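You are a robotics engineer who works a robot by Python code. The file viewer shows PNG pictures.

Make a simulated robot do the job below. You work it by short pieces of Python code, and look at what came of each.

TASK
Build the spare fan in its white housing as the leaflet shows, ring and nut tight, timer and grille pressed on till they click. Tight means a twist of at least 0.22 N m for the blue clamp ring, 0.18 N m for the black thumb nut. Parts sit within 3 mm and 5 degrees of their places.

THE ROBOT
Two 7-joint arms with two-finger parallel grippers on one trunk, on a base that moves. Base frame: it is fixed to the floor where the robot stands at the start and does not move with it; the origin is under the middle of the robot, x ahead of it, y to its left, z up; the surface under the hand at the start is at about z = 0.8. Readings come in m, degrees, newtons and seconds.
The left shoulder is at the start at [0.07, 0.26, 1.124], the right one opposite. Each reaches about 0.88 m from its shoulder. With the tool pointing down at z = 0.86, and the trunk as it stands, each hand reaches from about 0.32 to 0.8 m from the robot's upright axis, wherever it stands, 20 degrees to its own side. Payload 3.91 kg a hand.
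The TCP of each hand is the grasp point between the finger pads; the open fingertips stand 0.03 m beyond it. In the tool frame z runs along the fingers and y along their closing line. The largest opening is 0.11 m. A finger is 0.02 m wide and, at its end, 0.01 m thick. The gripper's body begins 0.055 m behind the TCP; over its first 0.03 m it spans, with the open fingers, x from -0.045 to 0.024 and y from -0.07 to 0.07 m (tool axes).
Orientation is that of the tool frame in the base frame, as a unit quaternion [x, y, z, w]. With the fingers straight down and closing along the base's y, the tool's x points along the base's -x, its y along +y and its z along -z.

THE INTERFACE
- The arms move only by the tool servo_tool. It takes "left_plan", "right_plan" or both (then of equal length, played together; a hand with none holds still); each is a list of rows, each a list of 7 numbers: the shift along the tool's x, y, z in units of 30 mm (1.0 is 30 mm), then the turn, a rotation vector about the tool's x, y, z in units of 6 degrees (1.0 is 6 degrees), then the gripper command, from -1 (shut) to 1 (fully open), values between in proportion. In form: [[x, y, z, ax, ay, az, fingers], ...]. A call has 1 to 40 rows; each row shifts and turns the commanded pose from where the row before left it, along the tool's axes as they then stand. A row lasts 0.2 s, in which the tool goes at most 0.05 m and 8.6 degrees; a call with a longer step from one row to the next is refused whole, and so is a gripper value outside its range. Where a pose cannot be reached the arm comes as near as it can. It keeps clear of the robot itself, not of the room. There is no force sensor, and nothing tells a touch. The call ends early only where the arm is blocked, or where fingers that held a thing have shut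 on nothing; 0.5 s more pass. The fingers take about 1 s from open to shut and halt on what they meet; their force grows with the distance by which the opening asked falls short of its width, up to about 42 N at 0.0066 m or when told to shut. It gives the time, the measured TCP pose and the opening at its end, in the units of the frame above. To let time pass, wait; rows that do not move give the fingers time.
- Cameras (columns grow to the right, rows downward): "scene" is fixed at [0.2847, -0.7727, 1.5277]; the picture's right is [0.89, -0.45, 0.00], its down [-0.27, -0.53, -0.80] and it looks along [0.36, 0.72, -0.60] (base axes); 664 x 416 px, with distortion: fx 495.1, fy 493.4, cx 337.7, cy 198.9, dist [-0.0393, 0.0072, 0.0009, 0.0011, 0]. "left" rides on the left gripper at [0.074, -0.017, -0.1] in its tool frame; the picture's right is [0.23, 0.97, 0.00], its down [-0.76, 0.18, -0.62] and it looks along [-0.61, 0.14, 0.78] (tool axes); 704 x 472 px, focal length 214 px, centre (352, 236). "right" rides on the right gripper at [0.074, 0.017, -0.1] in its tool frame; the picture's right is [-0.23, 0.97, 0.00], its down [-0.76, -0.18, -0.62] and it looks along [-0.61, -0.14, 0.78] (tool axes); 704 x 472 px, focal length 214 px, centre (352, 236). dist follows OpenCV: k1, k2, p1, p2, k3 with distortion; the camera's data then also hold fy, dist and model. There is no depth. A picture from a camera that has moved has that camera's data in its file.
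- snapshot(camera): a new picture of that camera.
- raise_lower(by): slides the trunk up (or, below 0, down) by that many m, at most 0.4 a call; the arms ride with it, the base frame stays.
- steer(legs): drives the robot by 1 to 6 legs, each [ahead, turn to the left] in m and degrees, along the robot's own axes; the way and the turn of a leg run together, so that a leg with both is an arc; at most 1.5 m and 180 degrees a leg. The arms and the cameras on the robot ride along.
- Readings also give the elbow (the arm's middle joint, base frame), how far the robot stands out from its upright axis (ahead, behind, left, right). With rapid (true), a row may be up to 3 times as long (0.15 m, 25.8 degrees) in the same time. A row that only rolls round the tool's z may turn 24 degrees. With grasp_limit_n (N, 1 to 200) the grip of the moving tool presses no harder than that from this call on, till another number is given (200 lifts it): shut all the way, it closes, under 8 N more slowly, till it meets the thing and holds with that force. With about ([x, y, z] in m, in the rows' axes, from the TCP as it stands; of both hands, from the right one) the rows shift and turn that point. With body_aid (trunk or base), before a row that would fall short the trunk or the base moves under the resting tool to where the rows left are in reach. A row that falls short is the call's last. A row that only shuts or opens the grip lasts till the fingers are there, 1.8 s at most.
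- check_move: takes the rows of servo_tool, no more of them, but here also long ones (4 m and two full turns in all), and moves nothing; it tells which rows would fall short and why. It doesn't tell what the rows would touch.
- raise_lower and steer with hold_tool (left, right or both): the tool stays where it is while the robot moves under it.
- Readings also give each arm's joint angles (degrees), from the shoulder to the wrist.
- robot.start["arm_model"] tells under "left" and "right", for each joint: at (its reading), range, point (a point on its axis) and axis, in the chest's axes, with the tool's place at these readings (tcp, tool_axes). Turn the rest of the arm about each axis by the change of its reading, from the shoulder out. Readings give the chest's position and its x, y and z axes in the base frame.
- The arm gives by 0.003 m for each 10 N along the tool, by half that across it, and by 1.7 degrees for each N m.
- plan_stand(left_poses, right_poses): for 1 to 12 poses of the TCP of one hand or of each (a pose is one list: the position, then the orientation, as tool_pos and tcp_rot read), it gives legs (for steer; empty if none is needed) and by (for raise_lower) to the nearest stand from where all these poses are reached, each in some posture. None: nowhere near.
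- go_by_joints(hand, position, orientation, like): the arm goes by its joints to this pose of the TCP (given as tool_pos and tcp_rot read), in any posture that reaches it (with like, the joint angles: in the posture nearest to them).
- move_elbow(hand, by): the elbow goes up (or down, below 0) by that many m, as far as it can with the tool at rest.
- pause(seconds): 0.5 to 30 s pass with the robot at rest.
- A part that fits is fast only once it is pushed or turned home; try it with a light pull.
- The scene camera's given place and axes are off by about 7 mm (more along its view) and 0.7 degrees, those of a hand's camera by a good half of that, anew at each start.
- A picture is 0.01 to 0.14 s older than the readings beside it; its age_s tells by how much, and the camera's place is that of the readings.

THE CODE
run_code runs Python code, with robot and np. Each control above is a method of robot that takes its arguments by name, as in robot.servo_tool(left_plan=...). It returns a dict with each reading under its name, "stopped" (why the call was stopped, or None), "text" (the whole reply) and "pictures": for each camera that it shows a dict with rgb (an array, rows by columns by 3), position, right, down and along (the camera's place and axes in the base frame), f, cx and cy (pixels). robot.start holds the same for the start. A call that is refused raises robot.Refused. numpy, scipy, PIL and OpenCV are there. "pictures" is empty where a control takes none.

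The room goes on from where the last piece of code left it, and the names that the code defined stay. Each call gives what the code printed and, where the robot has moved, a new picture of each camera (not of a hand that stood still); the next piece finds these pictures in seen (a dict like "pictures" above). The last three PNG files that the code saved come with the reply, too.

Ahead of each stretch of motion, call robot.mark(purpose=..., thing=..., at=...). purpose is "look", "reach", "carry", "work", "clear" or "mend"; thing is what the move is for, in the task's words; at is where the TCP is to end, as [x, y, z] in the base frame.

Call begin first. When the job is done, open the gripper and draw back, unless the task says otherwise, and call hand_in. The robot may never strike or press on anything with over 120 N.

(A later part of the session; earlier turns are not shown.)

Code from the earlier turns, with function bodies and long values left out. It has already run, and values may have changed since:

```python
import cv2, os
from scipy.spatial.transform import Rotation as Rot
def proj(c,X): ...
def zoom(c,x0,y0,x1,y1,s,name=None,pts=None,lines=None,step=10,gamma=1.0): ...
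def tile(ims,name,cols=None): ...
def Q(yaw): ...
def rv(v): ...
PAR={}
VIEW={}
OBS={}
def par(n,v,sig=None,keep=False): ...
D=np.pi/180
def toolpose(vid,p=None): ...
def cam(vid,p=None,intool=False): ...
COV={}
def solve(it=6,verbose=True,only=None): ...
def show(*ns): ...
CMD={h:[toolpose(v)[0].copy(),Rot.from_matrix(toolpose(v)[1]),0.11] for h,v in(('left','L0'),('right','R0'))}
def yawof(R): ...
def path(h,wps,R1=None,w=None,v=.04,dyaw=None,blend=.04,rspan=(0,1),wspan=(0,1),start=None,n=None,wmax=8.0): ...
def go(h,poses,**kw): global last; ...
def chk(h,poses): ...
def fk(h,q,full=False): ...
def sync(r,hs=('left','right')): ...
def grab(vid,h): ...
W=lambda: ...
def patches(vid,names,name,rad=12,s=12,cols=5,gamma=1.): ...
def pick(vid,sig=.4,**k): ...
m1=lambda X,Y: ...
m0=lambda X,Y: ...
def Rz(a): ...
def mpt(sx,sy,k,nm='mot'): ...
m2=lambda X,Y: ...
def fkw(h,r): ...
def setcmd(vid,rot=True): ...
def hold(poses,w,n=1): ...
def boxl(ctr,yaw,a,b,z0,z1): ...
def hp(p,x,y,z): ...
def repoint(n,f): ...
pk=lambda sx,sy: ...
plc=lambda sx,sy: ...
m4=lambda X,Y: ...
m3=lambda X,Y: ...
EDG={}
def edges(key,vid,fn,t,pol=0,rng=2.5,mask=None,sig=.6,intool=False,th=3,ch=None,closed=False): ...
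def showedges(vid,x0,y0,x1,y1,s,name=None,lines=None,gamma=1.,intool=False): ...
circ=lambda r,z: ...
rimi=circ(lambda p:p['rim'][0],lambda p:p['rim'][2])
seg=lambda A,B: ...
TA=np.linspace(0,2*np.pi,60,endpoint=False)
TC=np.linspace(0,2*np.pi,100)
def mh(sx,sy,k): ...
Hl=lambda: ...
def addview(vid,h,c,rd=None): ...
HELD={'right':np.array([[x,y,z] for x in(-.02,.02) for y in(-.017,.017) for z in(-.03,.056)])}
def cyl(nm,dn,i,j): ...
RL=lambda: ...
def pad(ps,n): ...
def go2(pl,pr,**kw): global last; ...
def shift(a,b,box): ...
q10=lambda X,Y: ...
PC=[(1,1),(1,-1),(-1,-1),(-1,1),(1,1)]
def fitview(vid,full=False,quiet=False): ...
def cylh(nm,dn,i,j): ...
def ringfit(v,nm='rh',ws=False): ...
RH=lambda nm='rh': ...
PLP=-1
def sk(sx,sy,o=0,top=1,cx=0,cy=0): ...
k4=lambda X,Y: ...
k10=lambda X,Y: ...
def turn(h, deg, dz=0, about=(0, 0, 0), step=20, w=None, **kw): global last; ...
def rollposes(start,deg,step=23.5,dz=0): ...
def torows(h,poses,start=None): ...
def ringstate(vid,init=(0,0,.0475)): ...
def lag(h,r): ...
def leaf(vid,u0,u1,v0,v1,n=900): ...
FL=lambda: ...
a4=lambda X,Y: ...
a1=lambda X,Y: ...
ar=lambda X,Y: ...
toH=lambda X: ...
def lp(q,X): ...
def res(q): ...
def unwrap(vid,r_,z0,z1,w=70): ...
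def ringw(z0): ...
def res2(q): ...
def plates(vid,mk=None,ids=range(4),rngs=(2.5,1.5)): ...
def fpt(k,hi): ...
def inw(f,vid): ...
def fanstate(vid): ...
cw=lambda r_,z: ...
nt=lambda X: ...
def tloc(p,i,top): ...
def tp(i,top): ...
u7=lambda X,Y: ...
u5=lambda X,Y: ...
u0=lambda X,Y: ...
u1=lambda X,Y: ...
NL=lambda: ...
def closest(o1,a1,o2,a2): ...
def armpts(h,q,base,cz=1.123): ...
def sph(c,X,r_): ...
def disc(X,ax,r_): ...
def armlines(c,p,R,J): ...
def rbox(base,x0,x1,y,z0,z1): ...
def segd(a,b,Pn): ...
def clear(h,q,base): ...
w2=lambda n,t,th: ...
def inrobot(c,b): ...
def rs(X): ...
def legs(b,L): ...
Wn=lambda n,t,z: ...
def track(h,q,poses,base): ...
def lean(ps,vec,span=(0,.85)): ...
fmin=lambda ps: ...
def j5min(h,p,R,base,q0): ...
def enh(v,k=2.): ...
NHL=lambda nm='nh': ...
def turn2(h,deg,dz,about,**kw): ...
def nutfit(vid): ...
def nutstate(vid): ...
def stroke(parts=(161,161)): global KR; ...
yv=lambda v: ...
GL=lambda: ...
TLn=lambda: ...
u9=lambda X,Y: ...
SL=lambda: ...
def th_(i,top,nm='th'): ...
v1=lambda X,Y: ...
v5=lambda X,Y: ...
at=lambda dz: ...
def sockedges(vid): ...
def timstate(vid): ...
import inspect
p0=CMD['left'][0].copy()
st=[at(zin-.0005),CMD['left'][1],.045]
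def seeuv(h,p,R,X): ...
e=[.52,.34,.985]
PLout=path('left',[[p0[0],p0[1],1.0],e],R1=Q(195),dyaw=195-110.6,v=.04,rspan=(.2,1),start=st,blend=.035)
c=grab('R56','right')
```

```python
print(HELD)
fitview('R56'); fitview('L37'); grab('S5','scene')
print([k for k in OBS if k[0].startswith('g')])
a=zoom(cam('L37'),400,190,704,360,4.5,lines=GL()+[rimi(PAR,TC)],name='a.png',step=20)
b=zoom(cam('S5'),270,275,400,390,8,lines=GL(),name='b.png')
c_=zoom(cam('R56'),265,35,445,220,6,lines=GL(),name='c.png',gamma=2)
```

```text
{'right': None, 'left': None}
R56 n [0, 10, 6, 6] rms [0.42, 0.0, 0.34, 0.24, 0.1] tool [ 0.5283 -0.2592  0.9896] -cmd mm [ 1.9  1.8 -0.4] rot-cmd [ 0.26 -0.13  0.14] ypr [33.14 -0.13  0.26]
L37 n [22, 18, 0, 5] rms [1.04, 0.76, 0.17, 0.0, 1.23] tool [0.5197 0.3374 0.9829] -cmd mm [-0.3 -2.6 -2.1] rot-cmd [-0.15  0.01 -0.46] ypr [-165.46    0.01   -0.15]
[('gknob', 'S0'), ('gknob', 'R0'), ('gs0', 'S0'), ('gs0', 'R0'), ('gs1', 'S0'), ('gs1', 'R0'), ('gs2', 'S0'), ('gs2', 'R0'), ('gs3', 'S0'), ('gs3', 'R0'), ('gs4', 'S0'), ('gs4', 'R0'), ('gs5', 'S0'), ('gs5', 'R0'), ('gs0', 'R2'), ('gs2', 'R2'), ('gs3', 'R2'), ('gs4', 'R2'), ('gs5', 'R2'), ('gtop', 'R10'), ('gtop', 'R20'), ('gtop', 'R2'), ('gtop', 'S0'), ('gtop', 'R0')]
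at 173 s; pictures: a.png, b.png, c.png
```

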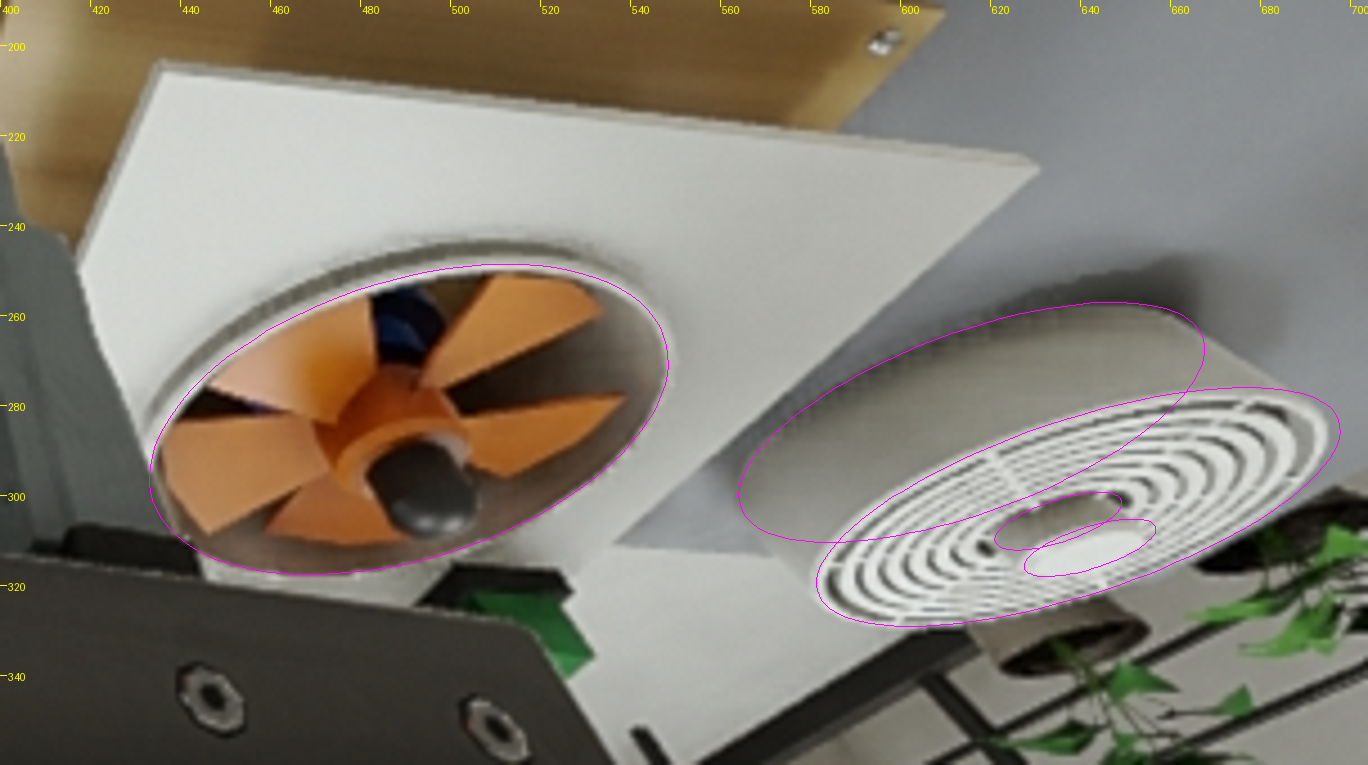

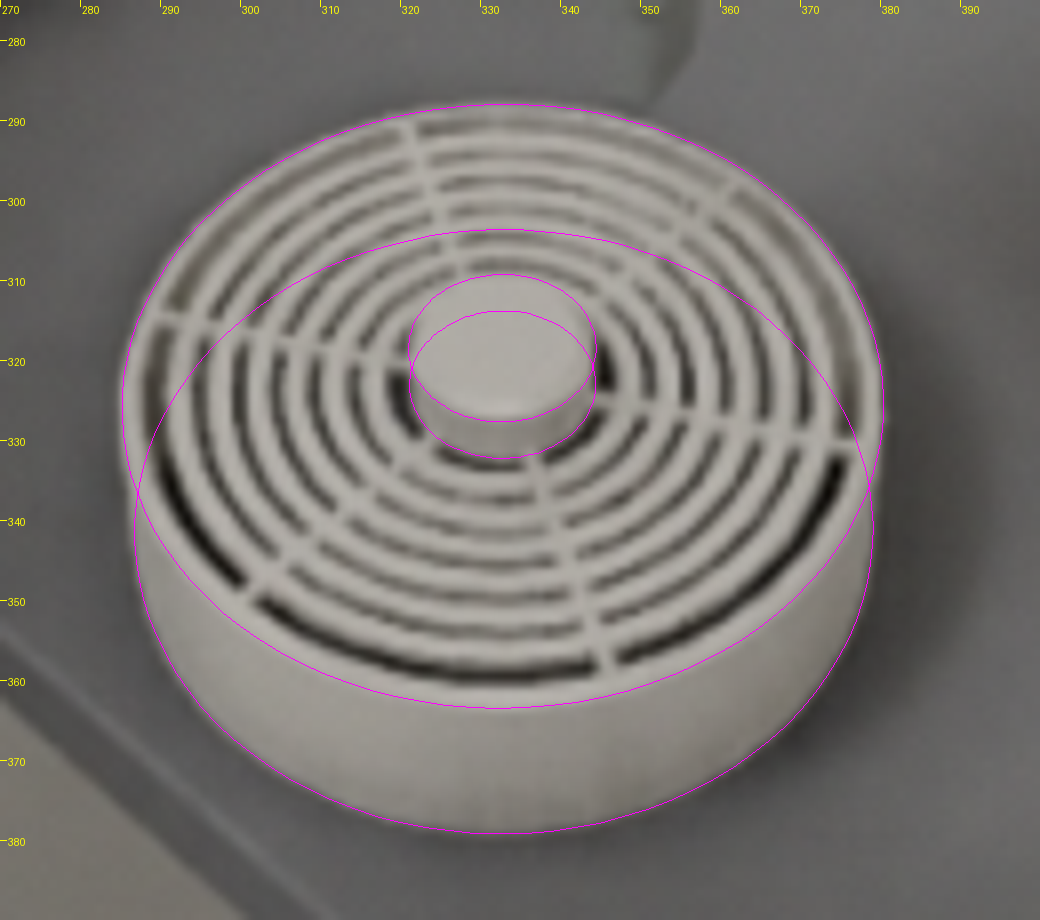

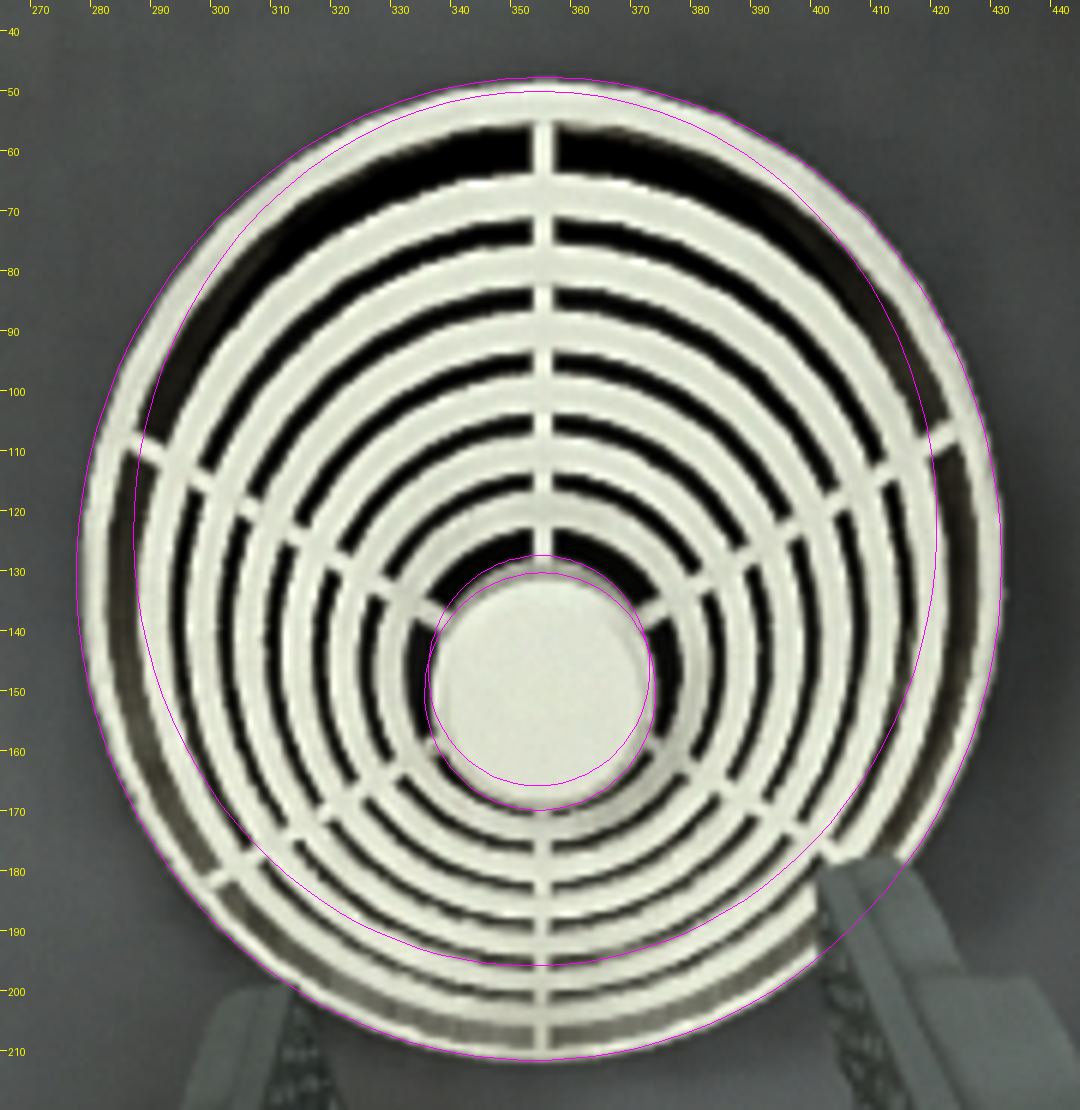

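```python
print(PC,PLP,len(TA),len(TC))
for k in[('pl1','L37'),('pl4','L37')]: OBS.pop(k,None)
# rim: only the clean near half for the left camera
mkL=lambda u,v:VIEW['L37']['mk'](u,v)&(v<295-0.22*(u-430))
print(edges('rim','L37',rimi,TA,pol=-1,mask=mkL,rng=2,th=8))
mk=VIEW['R56']['mk']
for pol in(1,-1): print(pol,edges('gtop','R56',cyl('gr','grd',0,1),TA,pol=pol,mask=mk,rng=2.5,th=12))
print(edges('gtop','R56',cyl('gr','grd',0,1),TA,pol=0,mask=mk,rng=2,th=12))
solve(); show('gr','grd','v_R56','v_L37','rim','H')
best=[]
for vid in VIEW:
    c=cam(vid); X=np.array([PAR[k] for k in('leafL','leafR','leafTR','leafTL')]); d=(X-c['position'])@c['along']
    if (d>.05).all():
        uv=proj(c,X); 
        if (uv[:,0]>-30).all() and (uv[:,0]<734).all() and (uv[:,1]>-30).all() and (uv[:,1]<320).all(): best.append((cv2.contourArea(uv.astype(np.float32)),vid))
best.sort(reverse=True); print(best[:8])
leaf('S0',0,1,0,1,1100).save('a.png')
```

```text
[(1, 1), (1, -1), (-1, -1), (-1, 1), (1, 1)] -1 60 100
22
1 54
-1 11
54
chi 0.5028089009363018 6859
gr [ 0.5264 -0.2608] +- [0.0003 0.0004]
grd [0.0835 0.0445 0.0205 0.0565 0.0805] +- [0.0002 0.0005 0.01   0.01   0.01  ]
v_R56 [-0.      0.0003 -0.0005  0.0002 -0.0005 -0.    ] +- [0.0004 0.0004 0.0003 0.0008 0.0013 0.0009]
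v_L37 [-0.0001  0.0003  0.0004 -0.0008  0.     -0.0001] +- [0.0005 0.0007 0.0006 0.0011 0.0013 0.0013]
rim [0.0748 0.079  0.8851] +- [0.0001 1.     0.0005]
H [0.4634 0.0883 0.3595] +- [0.0001 0.0001 0.0007]
[(45245.75533618577, 'R15'), (23374.10841691005, 'S5'), (23374.10841691005, 'S4'), (23374.10841691005, 'S3'), (23374.10841691005, 'S2'), (23374.10841691005, 'S1'), (23374.10841691005, 'S0')]
at 173 s; pictures: a.png
```

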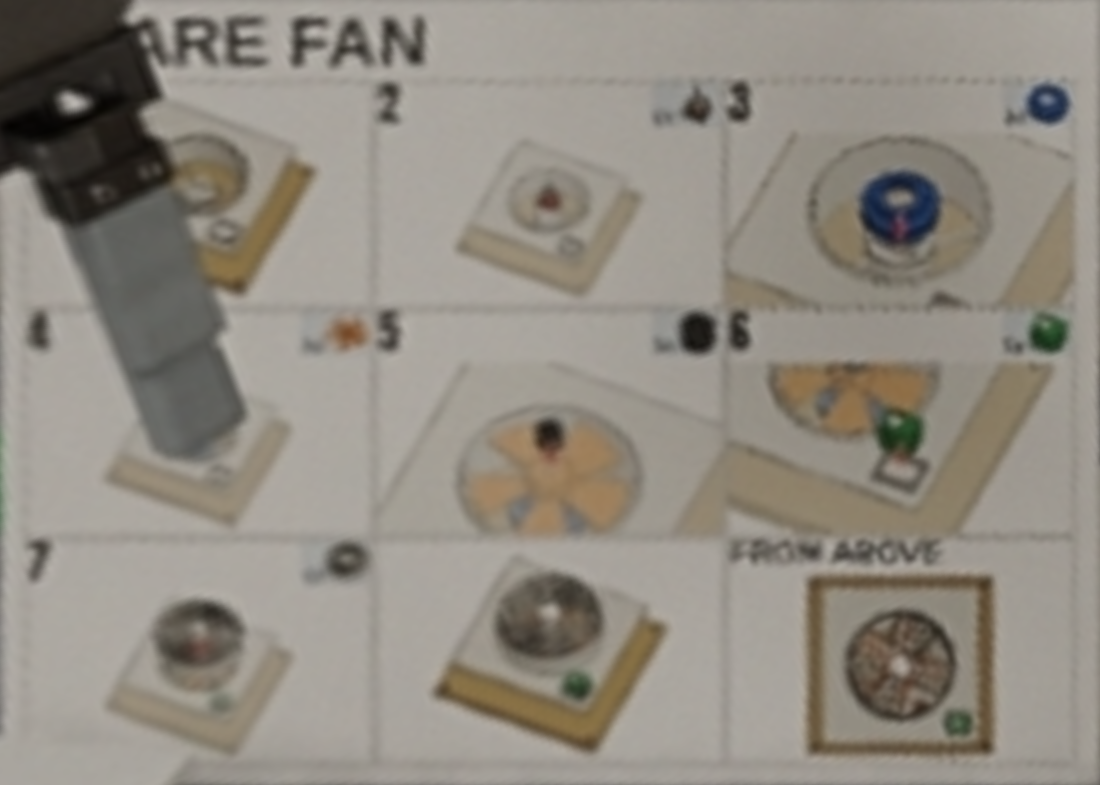

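```python
A,B,C=PAR['leafL'],PAR['leafR'],PAR['leafTL']
Xs=np.array([A+u*(B-A)+v*(C-A) for u,v in[(.73,.04),(.91,.04),(.91,.27),(.73,.27)]])
best=[]
for vid in VIEW:
    c=cam(vid); d=(Xs-c['position'])@c['along']
    if (d>.05).all():
        uv=proj(c,Xs)
        if (uv[:,0]>0).all() and (uv[:,0]<704).all() and (uv[:,1]>0).all() and (uv[:,1]<472).all(): best.append((round(cv2.contourArea(uv.astype(np.float32))),vid,np.round(uv.mean(0))))
best.sort(key=lambda a:-a[0]); print(best[:40])
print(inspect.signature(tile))
```

```text
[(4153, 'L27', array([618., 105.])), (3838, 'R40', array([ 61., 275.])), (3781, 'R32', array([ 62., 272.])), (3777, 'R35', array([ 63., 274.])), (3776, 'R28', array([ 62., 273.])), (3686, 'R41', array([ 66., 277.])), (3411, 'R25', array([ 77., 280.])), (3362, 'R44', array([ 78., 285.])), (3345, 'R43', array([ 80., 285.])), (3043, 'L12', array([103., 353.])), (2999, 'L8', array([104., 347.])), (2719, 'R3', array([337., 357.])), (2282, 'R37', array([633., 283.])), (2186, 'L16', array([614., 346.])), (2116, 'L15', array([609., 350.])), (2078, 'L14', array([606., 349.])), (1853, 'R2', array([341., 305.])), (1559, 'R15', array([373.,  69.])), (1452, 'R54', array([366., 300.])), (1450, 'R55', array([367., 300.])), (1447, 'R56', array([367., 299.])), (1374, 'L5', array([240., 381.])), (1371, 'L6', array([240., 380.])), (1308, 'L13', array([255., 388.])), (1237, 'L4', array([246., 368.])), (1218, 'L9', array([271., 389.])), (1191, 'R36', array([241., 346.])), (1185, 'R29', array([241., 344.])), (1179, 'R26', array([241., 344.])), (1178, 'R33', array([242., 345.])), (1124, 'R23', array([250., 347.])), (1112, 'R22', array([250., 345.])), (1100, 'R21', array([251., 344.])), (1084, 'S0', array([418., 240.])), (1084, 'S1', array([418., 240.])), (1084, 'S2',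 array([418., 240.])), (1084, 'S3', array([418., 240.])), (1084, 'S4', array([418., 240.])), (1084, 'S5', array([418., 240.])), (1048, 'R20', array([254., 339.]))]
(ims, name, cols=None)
at 173 s; pictures: none, as the robot has not moved
```

```python
_=tile([leaf(v,.72,.92,.02,.29,480) for v in['L27','R40','R32','R25','R44','R37']],'a.png',3)
```

```text
at 173 s; pictures: a.png
```

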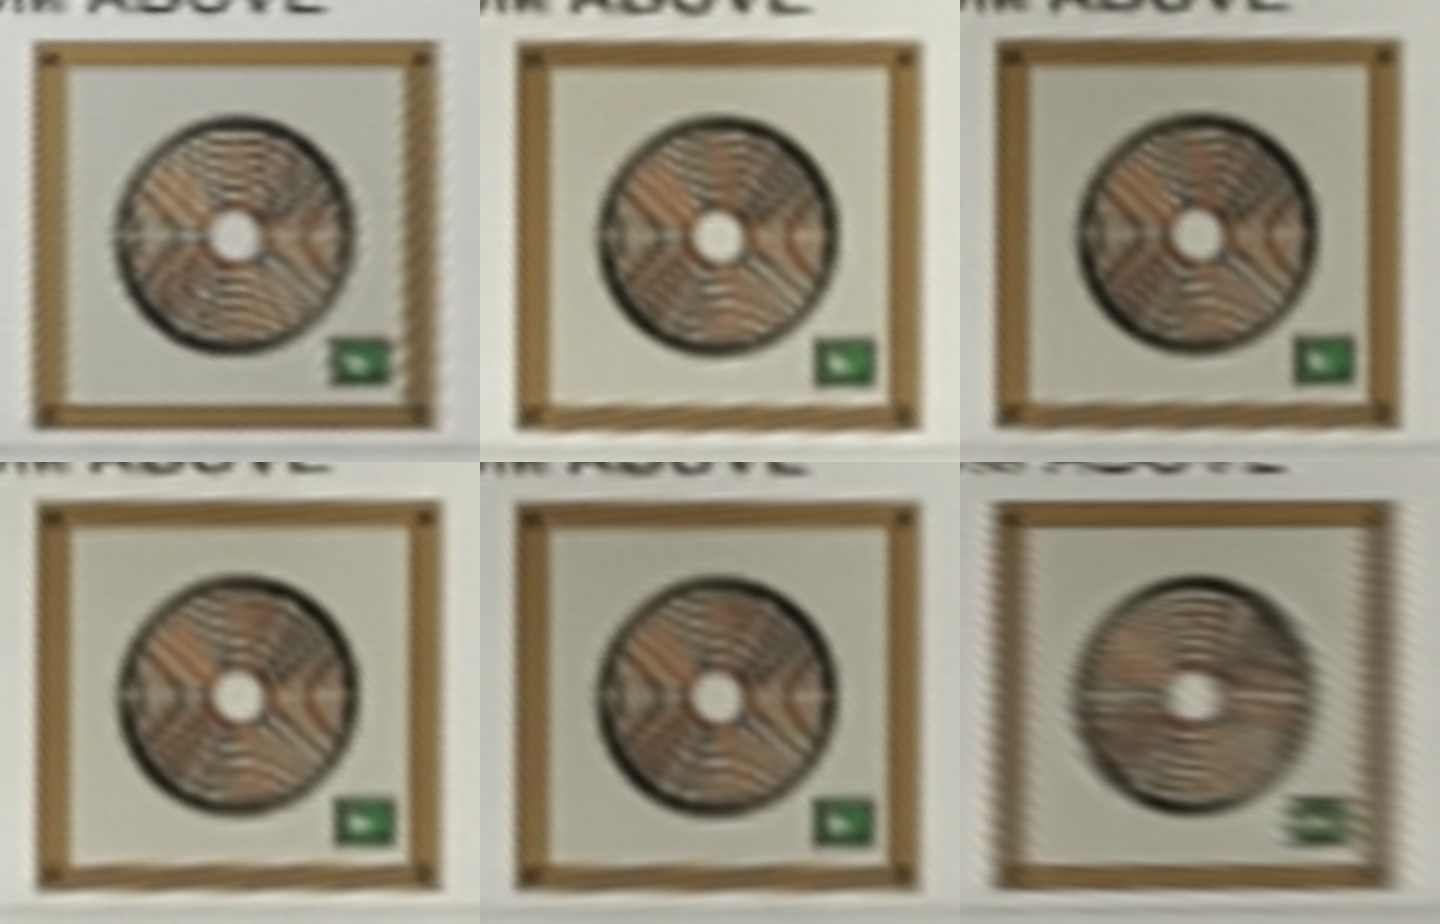

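```python
setcmd('R56')
Gc=PAR['gr'].copy(); tg=[Gc[0],Gc[1],.8768]
ps=path('right',[tg],R1=Q(33),v=.025); chk('right',ps)
robot.mark(purpose="reach", thing="grille", at=[float(x) for x in tg])
r=go('right',ps)
c=grab('R57','right'); grab('L38','left'); grab('S6','scene')
zoom(cam('R57'),100,0,604,320,2.6,'a.png',lines=GL(),step=20,gamma=1.6)
```

```text
cmd shift mm [ 1.8  1.3 -0. ]
7 rows: every row is in reach
right t 175.2 pos [ 0.5247 -0.2603  0.8758] ypr [33.13  0.11 -0.03] | err mm [-1.7  0.5 -1. ] deg [-0.03  0.11  0.13] w 0.058 j [113.1, 36.9, -120.3, 131.3, -66.2, 3.7, 155.3] stop None
R57 cam-vs-tcp mm [0.6 0.1 1.1] [ 0.02 -0.01  0.03]
L38 cam-vs-tcp mm [ 0.3 -0.1 -0.3] [-0.03  0.02  0.18]
at 175 s; pictures: scene, right, a.png
```

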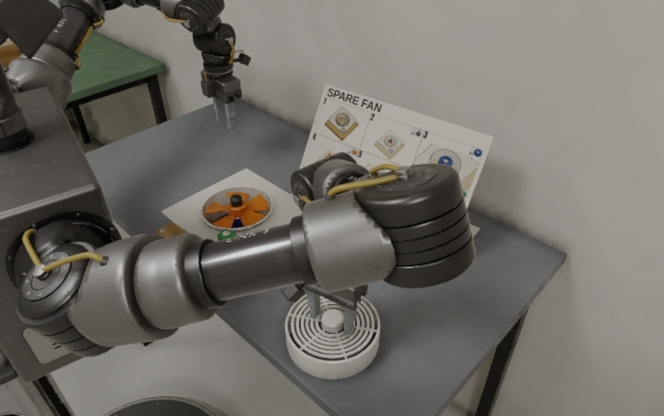

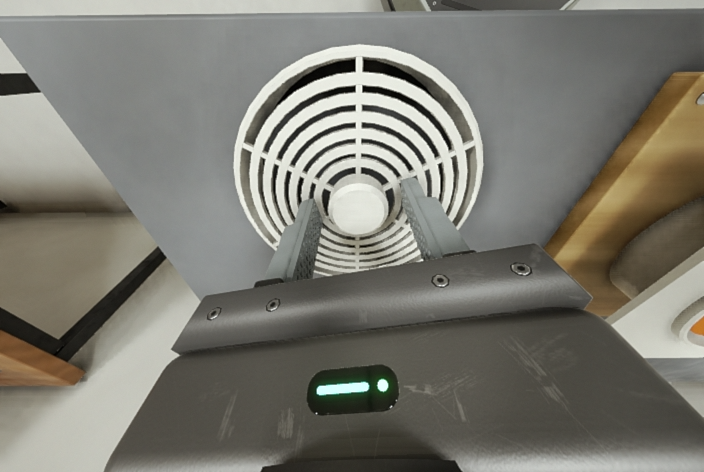

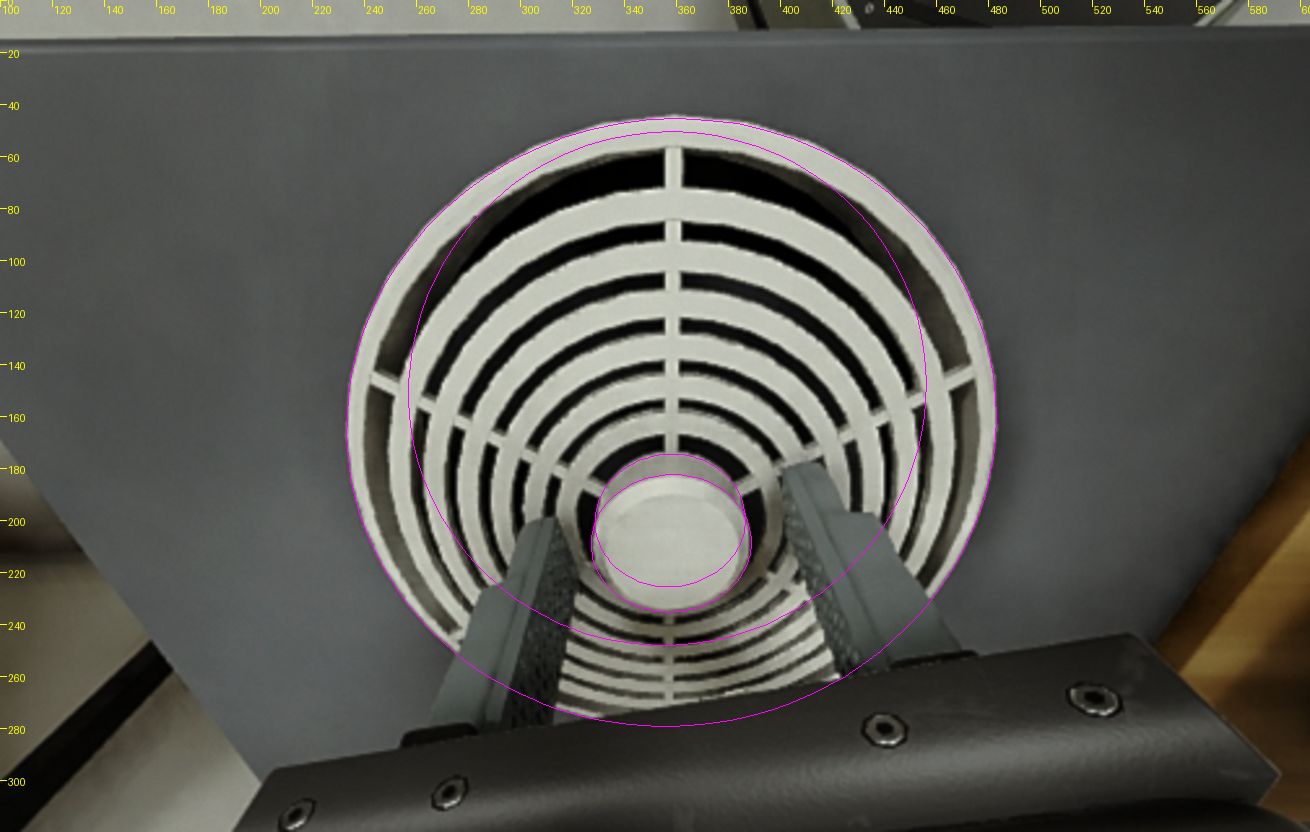

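```python
def handmask(vid,held=None):
    ct=cam(vid,intool=True); w=VIEW[vid]['w']/2; M=np.ones(ct['rgb'].shape[:2],np.uint8)
    for s in(-1,1):
        B=np.array([[x,s*y,z] for x in(-.012,.012) for y,z in((w-.001,.032),(w+.012,.032),(w-.001,-.06),(w+.025,-.06),(w+.017,0.005))])
        cv2.fillConvexPoly(M,cv2.convexHull(proj(ct,B).astype(np.int32)),0)
    a,b=proj(ct,[[.026,-.08,-.053],[.026,.08,-.053]]); cv2.fillPoly(M,[np.array([a,b,[704,400],[704,472],[0,472],[0,400]],np.int32)],0)
    if held is not None: cv2.fillConvexPoly(M,cv2.convexHull(proj(ct,held).astype(np.int32)),0)
    return lambda u,v:M[np.clip(v.astype(int),0,471),np.clip(u.astype(int),0,703)]>0
mk=handmask('R57')
for rg in(3,1.5):
    print(edges('gtop','R57',cyl('gr','grd',0,1),TC,pol=1,mask=mk,rng=rg,th=12)); solve(3,False,only=['v_R57'])
PAR['grd'][4]=.0795
for vid in('R57','R56'):
    print(edges('gin',vid,cyl('gr','grd',4,1),TC,pol=-1,mask=lambda u,v:handmask(vid)(u,v)&(v<90),rng=2.5,th=25))
solve(); show('gr','grd','v_R57'); print(toolpose('R57')[0], yawof(Rot.from_matrix(toolpose('R57')[1])))
showedges('R57',220,30,500,290,4,'a.png',lines=[cyl('gr','grd',4,1)(PAR,TC)],gamma=1.6)
_=tile([zoom(cam('S6'),290,285,380,355,8,lines=GL()[2:]),zoom(cam('L38'),600,280,690,350,8)],'b.png')
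```

```text
60
60
18
24
chi 0.5017456522257412 6961
gr [ 0.5264 -0.2608] +- [0.0003 0.0003]
grd [0.0835 0.0445 0.0205 0.0565 0.0791] +- [0.0002 0.0005 0.01   0.01   0.0002]
v_R57 [ 0.0004  0.      0.0004 -0.0001 -0.0001  0.    ] +- [0.0003 0.0003 0.0003 0.0013 0.0013 0.0014]
[ 0.5254 -0.2602  0.8767] [33.1514  0.103  -0.031 ]
at 175 s; pictures: a.png, b.png
```

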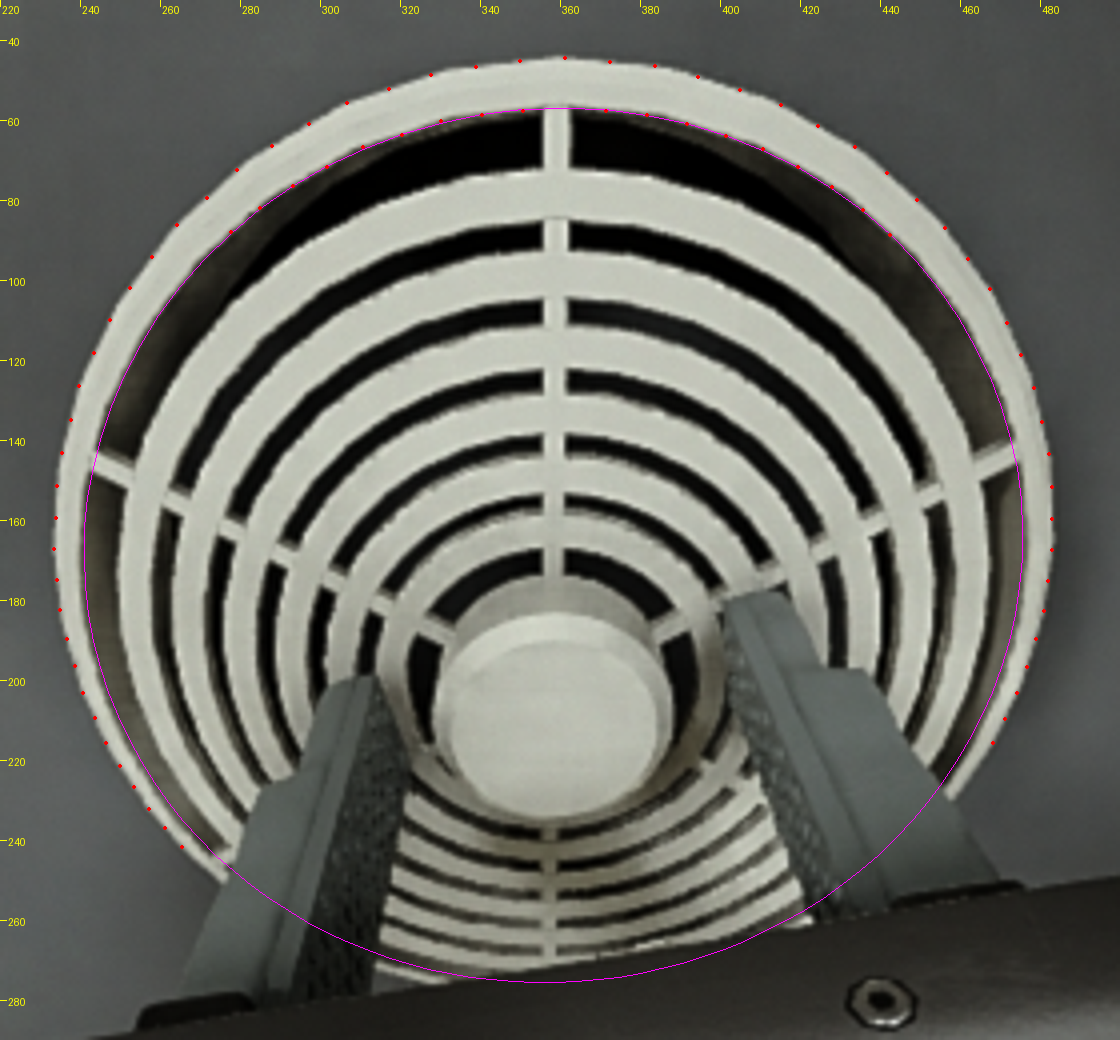

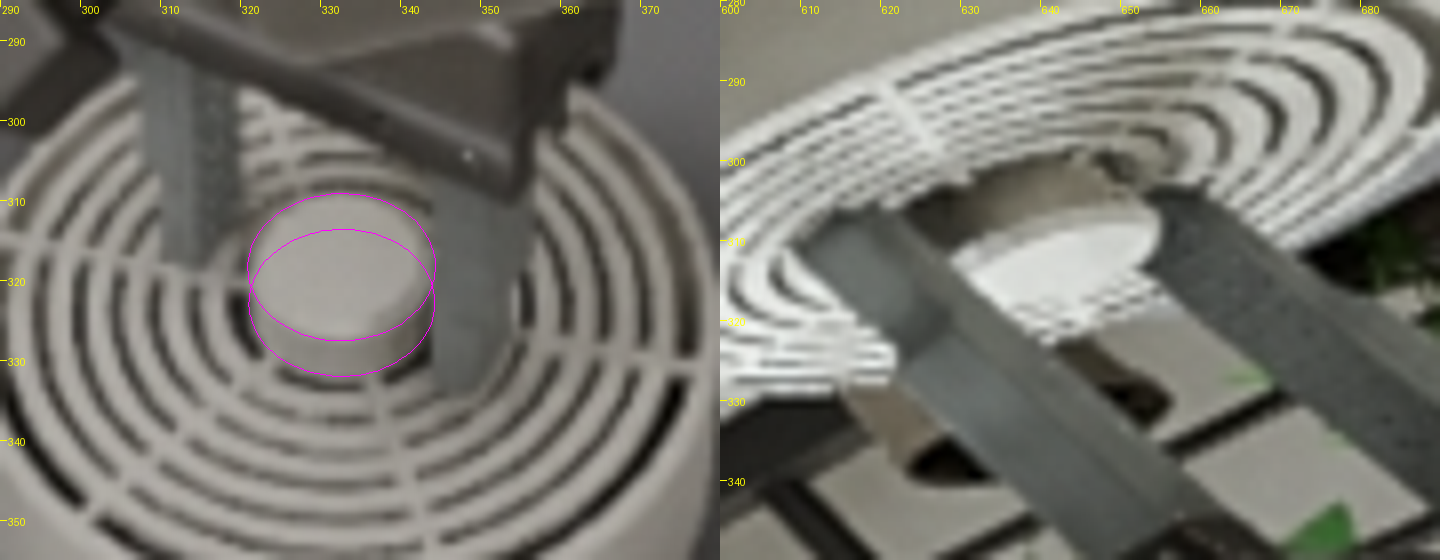

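```python
setcmd('R57')
r=go('right',[(CMD['right'][0],CMD['right'][1],0)])
c=grab('R58','right')
# grille in the tool frame: gh = x,y,z of bottom centre, tilt about x,y
def gcyl(rad,hh,nm='gh'):
    def f(p,t):
        r_=p['grd'][rad] if isinstance(rad,int) else rad; h_=p['grd'][hh] if isinstance(hh,int) else hh
        X=np.stack([r_*np.cos(t),-r_*np.sin(t),p['grd'][1]-h_+0*t],-1)
        return X@rv(np.r_[p[nm][3:5],0]).T+p[nm][:3]
    return f
# gh = centre of the top face
par('gh',[0.0005,0,.0322,0,0],[.003,.003,.003,.03,.03])
def fitg(vid,nm='gh'):
    mk=handmask(vid)
    for rg in(4,1.5):
        n=edges('ght',vid,gcyl(0,1,nm),TC,pol=1,mask=mk,rng=rg,th=10,intool=True); solve(3,False,only=[nm])
    print(vid,n,np.round(PAR[nm][:3]*1e3,2),np.round(PAR[nm][3:]/D,2),COV[nm])
fitg('R58')
Hc=PAR['H'][:2].copy()
ps=path('right',[[CMD['right'][0][0],CMD['right'][0][1],1.02],[Hc[0],Hc[1],1.02],[Hc[0],Hc[1],.972]],R1=Q(63),dyaw=30,v=.035,rspan=(.15,.85),blend=.04)
chk('right',ps); print(fmin(ps))
for a in ps: print(np.round(a[0],3))
```

```text
cmd shift mm [-1.   0.6 -0.1]
right t 176.1 pos [ 0.5249 -0.2602  0.8763] ypr [33.13 -0.03 -0.11] | err mm [-0.5 -0.  -0.4] deg [-0.08 -0.14 -0.02] w 0.0384 j [113.2, 36.9, -120.3, 131.4, -66.3, 3.7, 155.3] stop None
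R58 cam-vs-tcp mm [0.7 0.1 1.1] [ 0.05  0.09 -0.03]
R58 67 [-0.66  0.02 32.58] [-0.06 -0.13] [0.0001 0.0001 0.0001 0.0033 0.0054]
17 rows: every row is in reach
0.17703120076213794
[ 0.525 -0.26   0.89 ]
[ 0.525 -0.26   0.917]
[ 0.525 -0.26   0.951]
[ 0.525 -0.26   0.984]
[ 0.523 -0.246  1.014]
[ 0.517 -0.214  1.02 ]
[ 0.511 -0.181  1.02 ]
[ 0.505 -0.148  1.02 ]
[ 0.499 -0.114  1.02 ]
[ 0.494 -0.081  1.02 ]
[ 0.488 -0.048  1.02 ]
[ 0.482 -0.015  1.02 ]
[0.476 0.018 1.02 ]
[0.47  0.051 1.02 ]
[0.464 0.082 1.011]
[0.463 0.088 0.985]
[0.463 0.088 0.972]
at 176 s; pictures: scene, right
```

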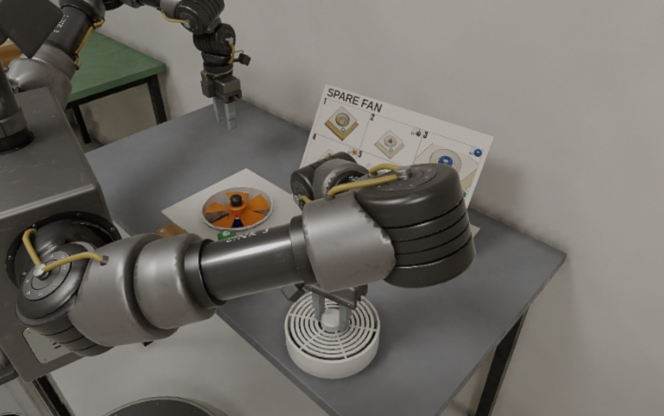

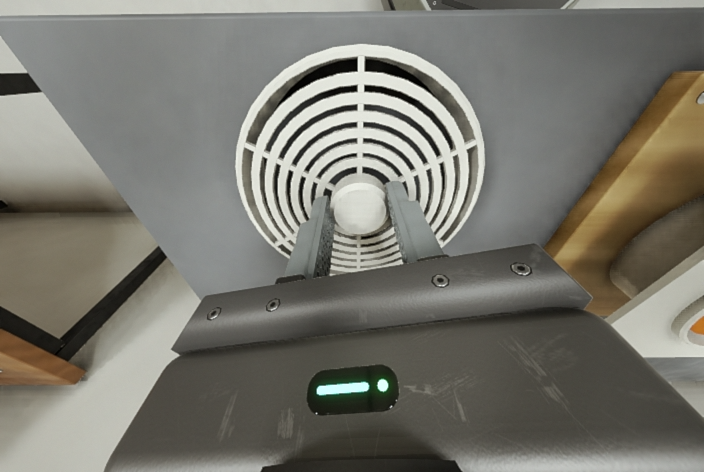

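```python
robot.mark(purpose="carry", thing="grille", at=[float(Hc[0]),float(Hc[1]),0.954])
r=go('right',ps)
grab('R59','right'); grab('L39','left'); grab('S7','scene'); fitg('R59')
def GW(vid,nm='gh'):
    p,R=toolpose(vid); return [gcyl(0,h_,nm)(PAR,TC)@R.T+p for h_ in(0.,1)]
zoom(cam('L39'),400,190,660,380,5,lines=GW('R59')+[rimi(PAR,TC)],name='a.png',step=20)
zoom(cam('R59'),120,0,600,320,3,lines=[rimi(PAR,TC)]+[seg(plc(*PC[i]),plc(*PC[i+1]))(PAR,np.linspace(0,1,20)) for i in range(4)],name='b.png',step=20,gamma=1.6)
```

```text
right t 180.0 pos [0.4651 0.0896 0.9688] ypr [62.93 -0.1   0.06] | err mm [ 1.8  1.3 -3.2] deg [ 0.06 -0.1  -0.07] w 0.0384 j [122.6, -14.9, -105.4, 96.4, -62.0, 28.5, 149.3] stop None
R59 cam-vs-tcp mm [-0.3 -1.   1.1] [-0.15  0.1  -0.08]
L39 cam-vs-tcp mm [-0.4 -1.  -1.1] [0.01 0.02 0.16]
R59 46 [-0.69  0.   32.6 ] [-0.07 -0.14] [0.0001 0.0001 0.0001 0.0025 0.0042]
at 180 s; pictures: scene, right, a.png, b.png
```

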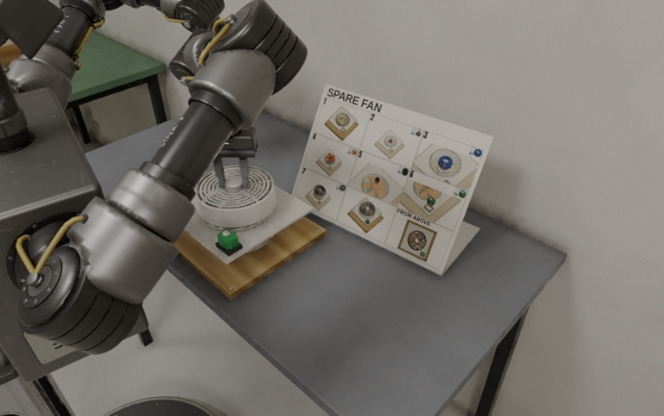

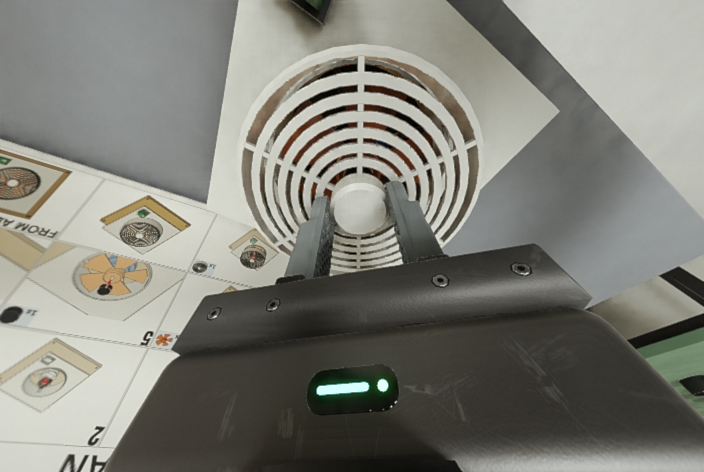

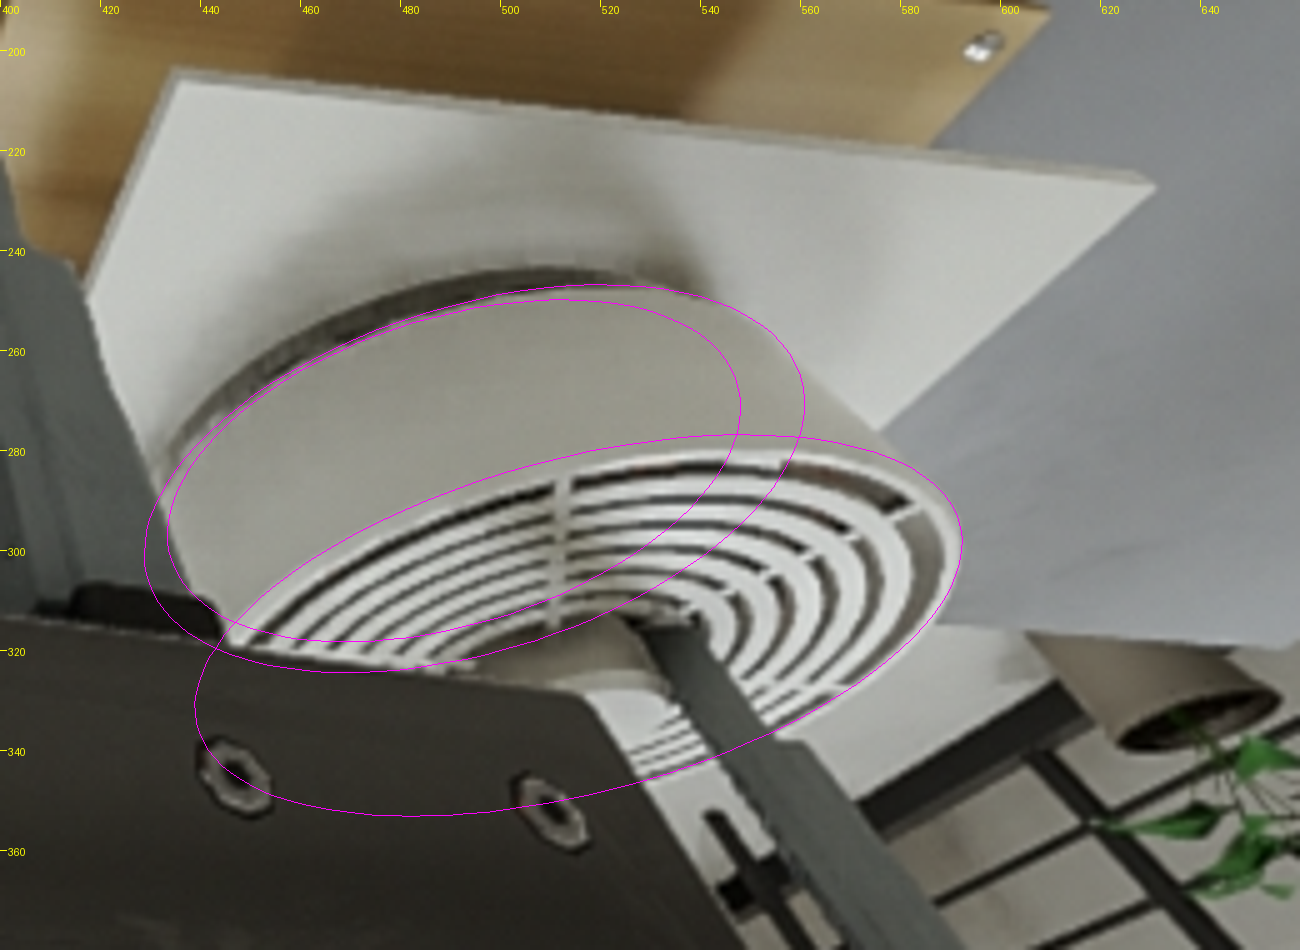

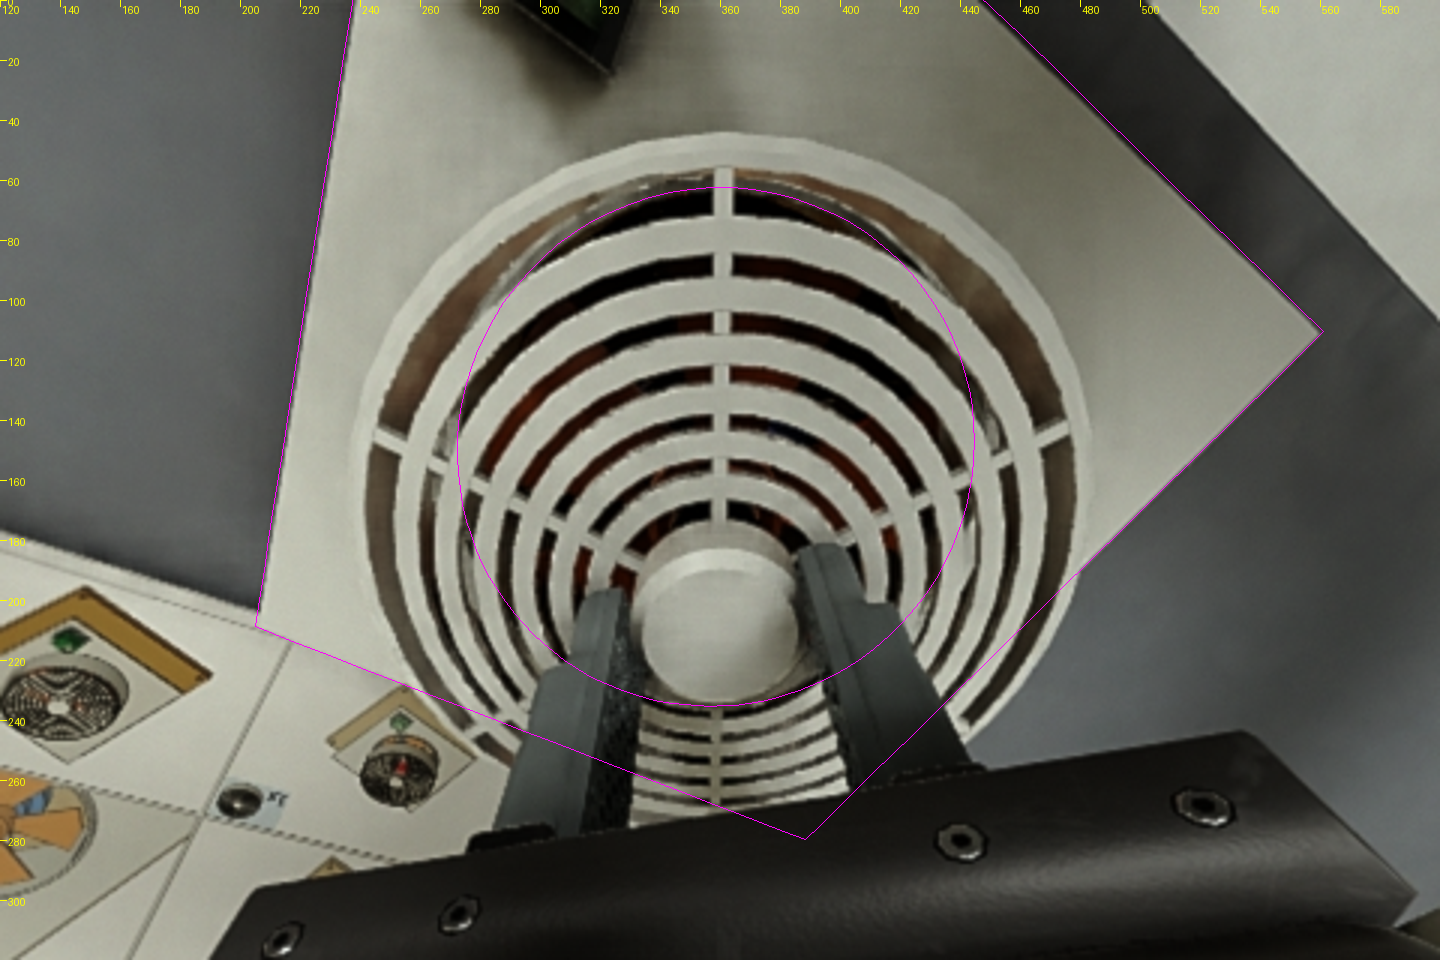

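```python
HELD['right']=np.vstack([gcyl(.086,h_)(PAR,TC) for h_ in(0.,1)])
def grfit(vid,userim=True):
    mk=handmask(vid,HELD['right']); VIEW[vid]['mk']=mk
    plates(vid,mk,ids=IDS,rngs=(4,2,1.5))
    p,R=toolpose(vid); b=gcyl(0.,0.)(PAR,np.zeros(1))[0]@R.T+p
    rms=lambda k:round(float(np.sqrt((OBS[(k,vid)][0](PAR)**2).mean())*.6),2) if (k,vid) in OBS else None
    print(vid,[(len(EDG.get((k,vid),[])),rms(k)) for k in('pl1','pl2','pl3','pl4')],'tool',p,'-cmd',np.round((p-CMD['right'][0])*1e3,2),'ypr',np.round(yawof(Rot.from_matrix(R)),2))
    print('   grille bottom rel housing/plate mm',np.round((b-np.r_[PAR['H'][:2],PAR['plate'][1]])*1e3,2),COV['v_'+vid])
    return p,R,b
for i in range(4): print(i,np.round(proj(cam('R59'),seg(plc(*PC[i]),plc(*PC[i+1]))(PAR,np.array([0,.5,1.])))).tolist())
IDS=[0,2,3]
p,R,b=grfit('R59')
showedges('R59',190,0,570,260,3.7,'b.png',lines=[rimi(PAR,TC)]+[seg(plc(*PC[i]),plc(*PC[i+1]))(PAR,np.linspace(0,1,20)) for i in range(4)]+SL(),gamma=1.2)
zoom(cam('S7'),170,140,320,270,8,lines=GW('R59')+[seg(plc(*PC[i]),plc(*PC[i+1]))(PAR,np.linspace(0,1,20)) for i in range(4)],name='a.png')
zoom(cam('R59'),280,35,440,105,9,name='c.png',pts=rimi(PAR,np.linspace(0,6.28,200)))
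```

```text
0 [[388.0, 280.0], [309.0, 249.0], [205.0, 209.0]]
1 [[205.0, 209.0], [223.0, 92.0], [265.0, -179.0]]
2 [[265.0, -179.0], [453.0, 5.0], [561.0, 111.0]]
3 [[561.0, 111.0], [451.0, 218.0], [388.0, 280.0]]
R59 [(2, 0.25), (0, None), (12, 0.15), (7, 0.07)] tool [0.4646 0.0886 0.97  ] -cmd [ 1.3   0.35 -1.96] ypr [62.88 -0.06 -0.03]
   grille bottom rel housing/plate mm [ 1.69  1.04 15.79] [0.0003 0.0005 0.0004 0.0013 0.0013 0.0012]
at 180 s; pictures: b.png, a.png, c.png
```

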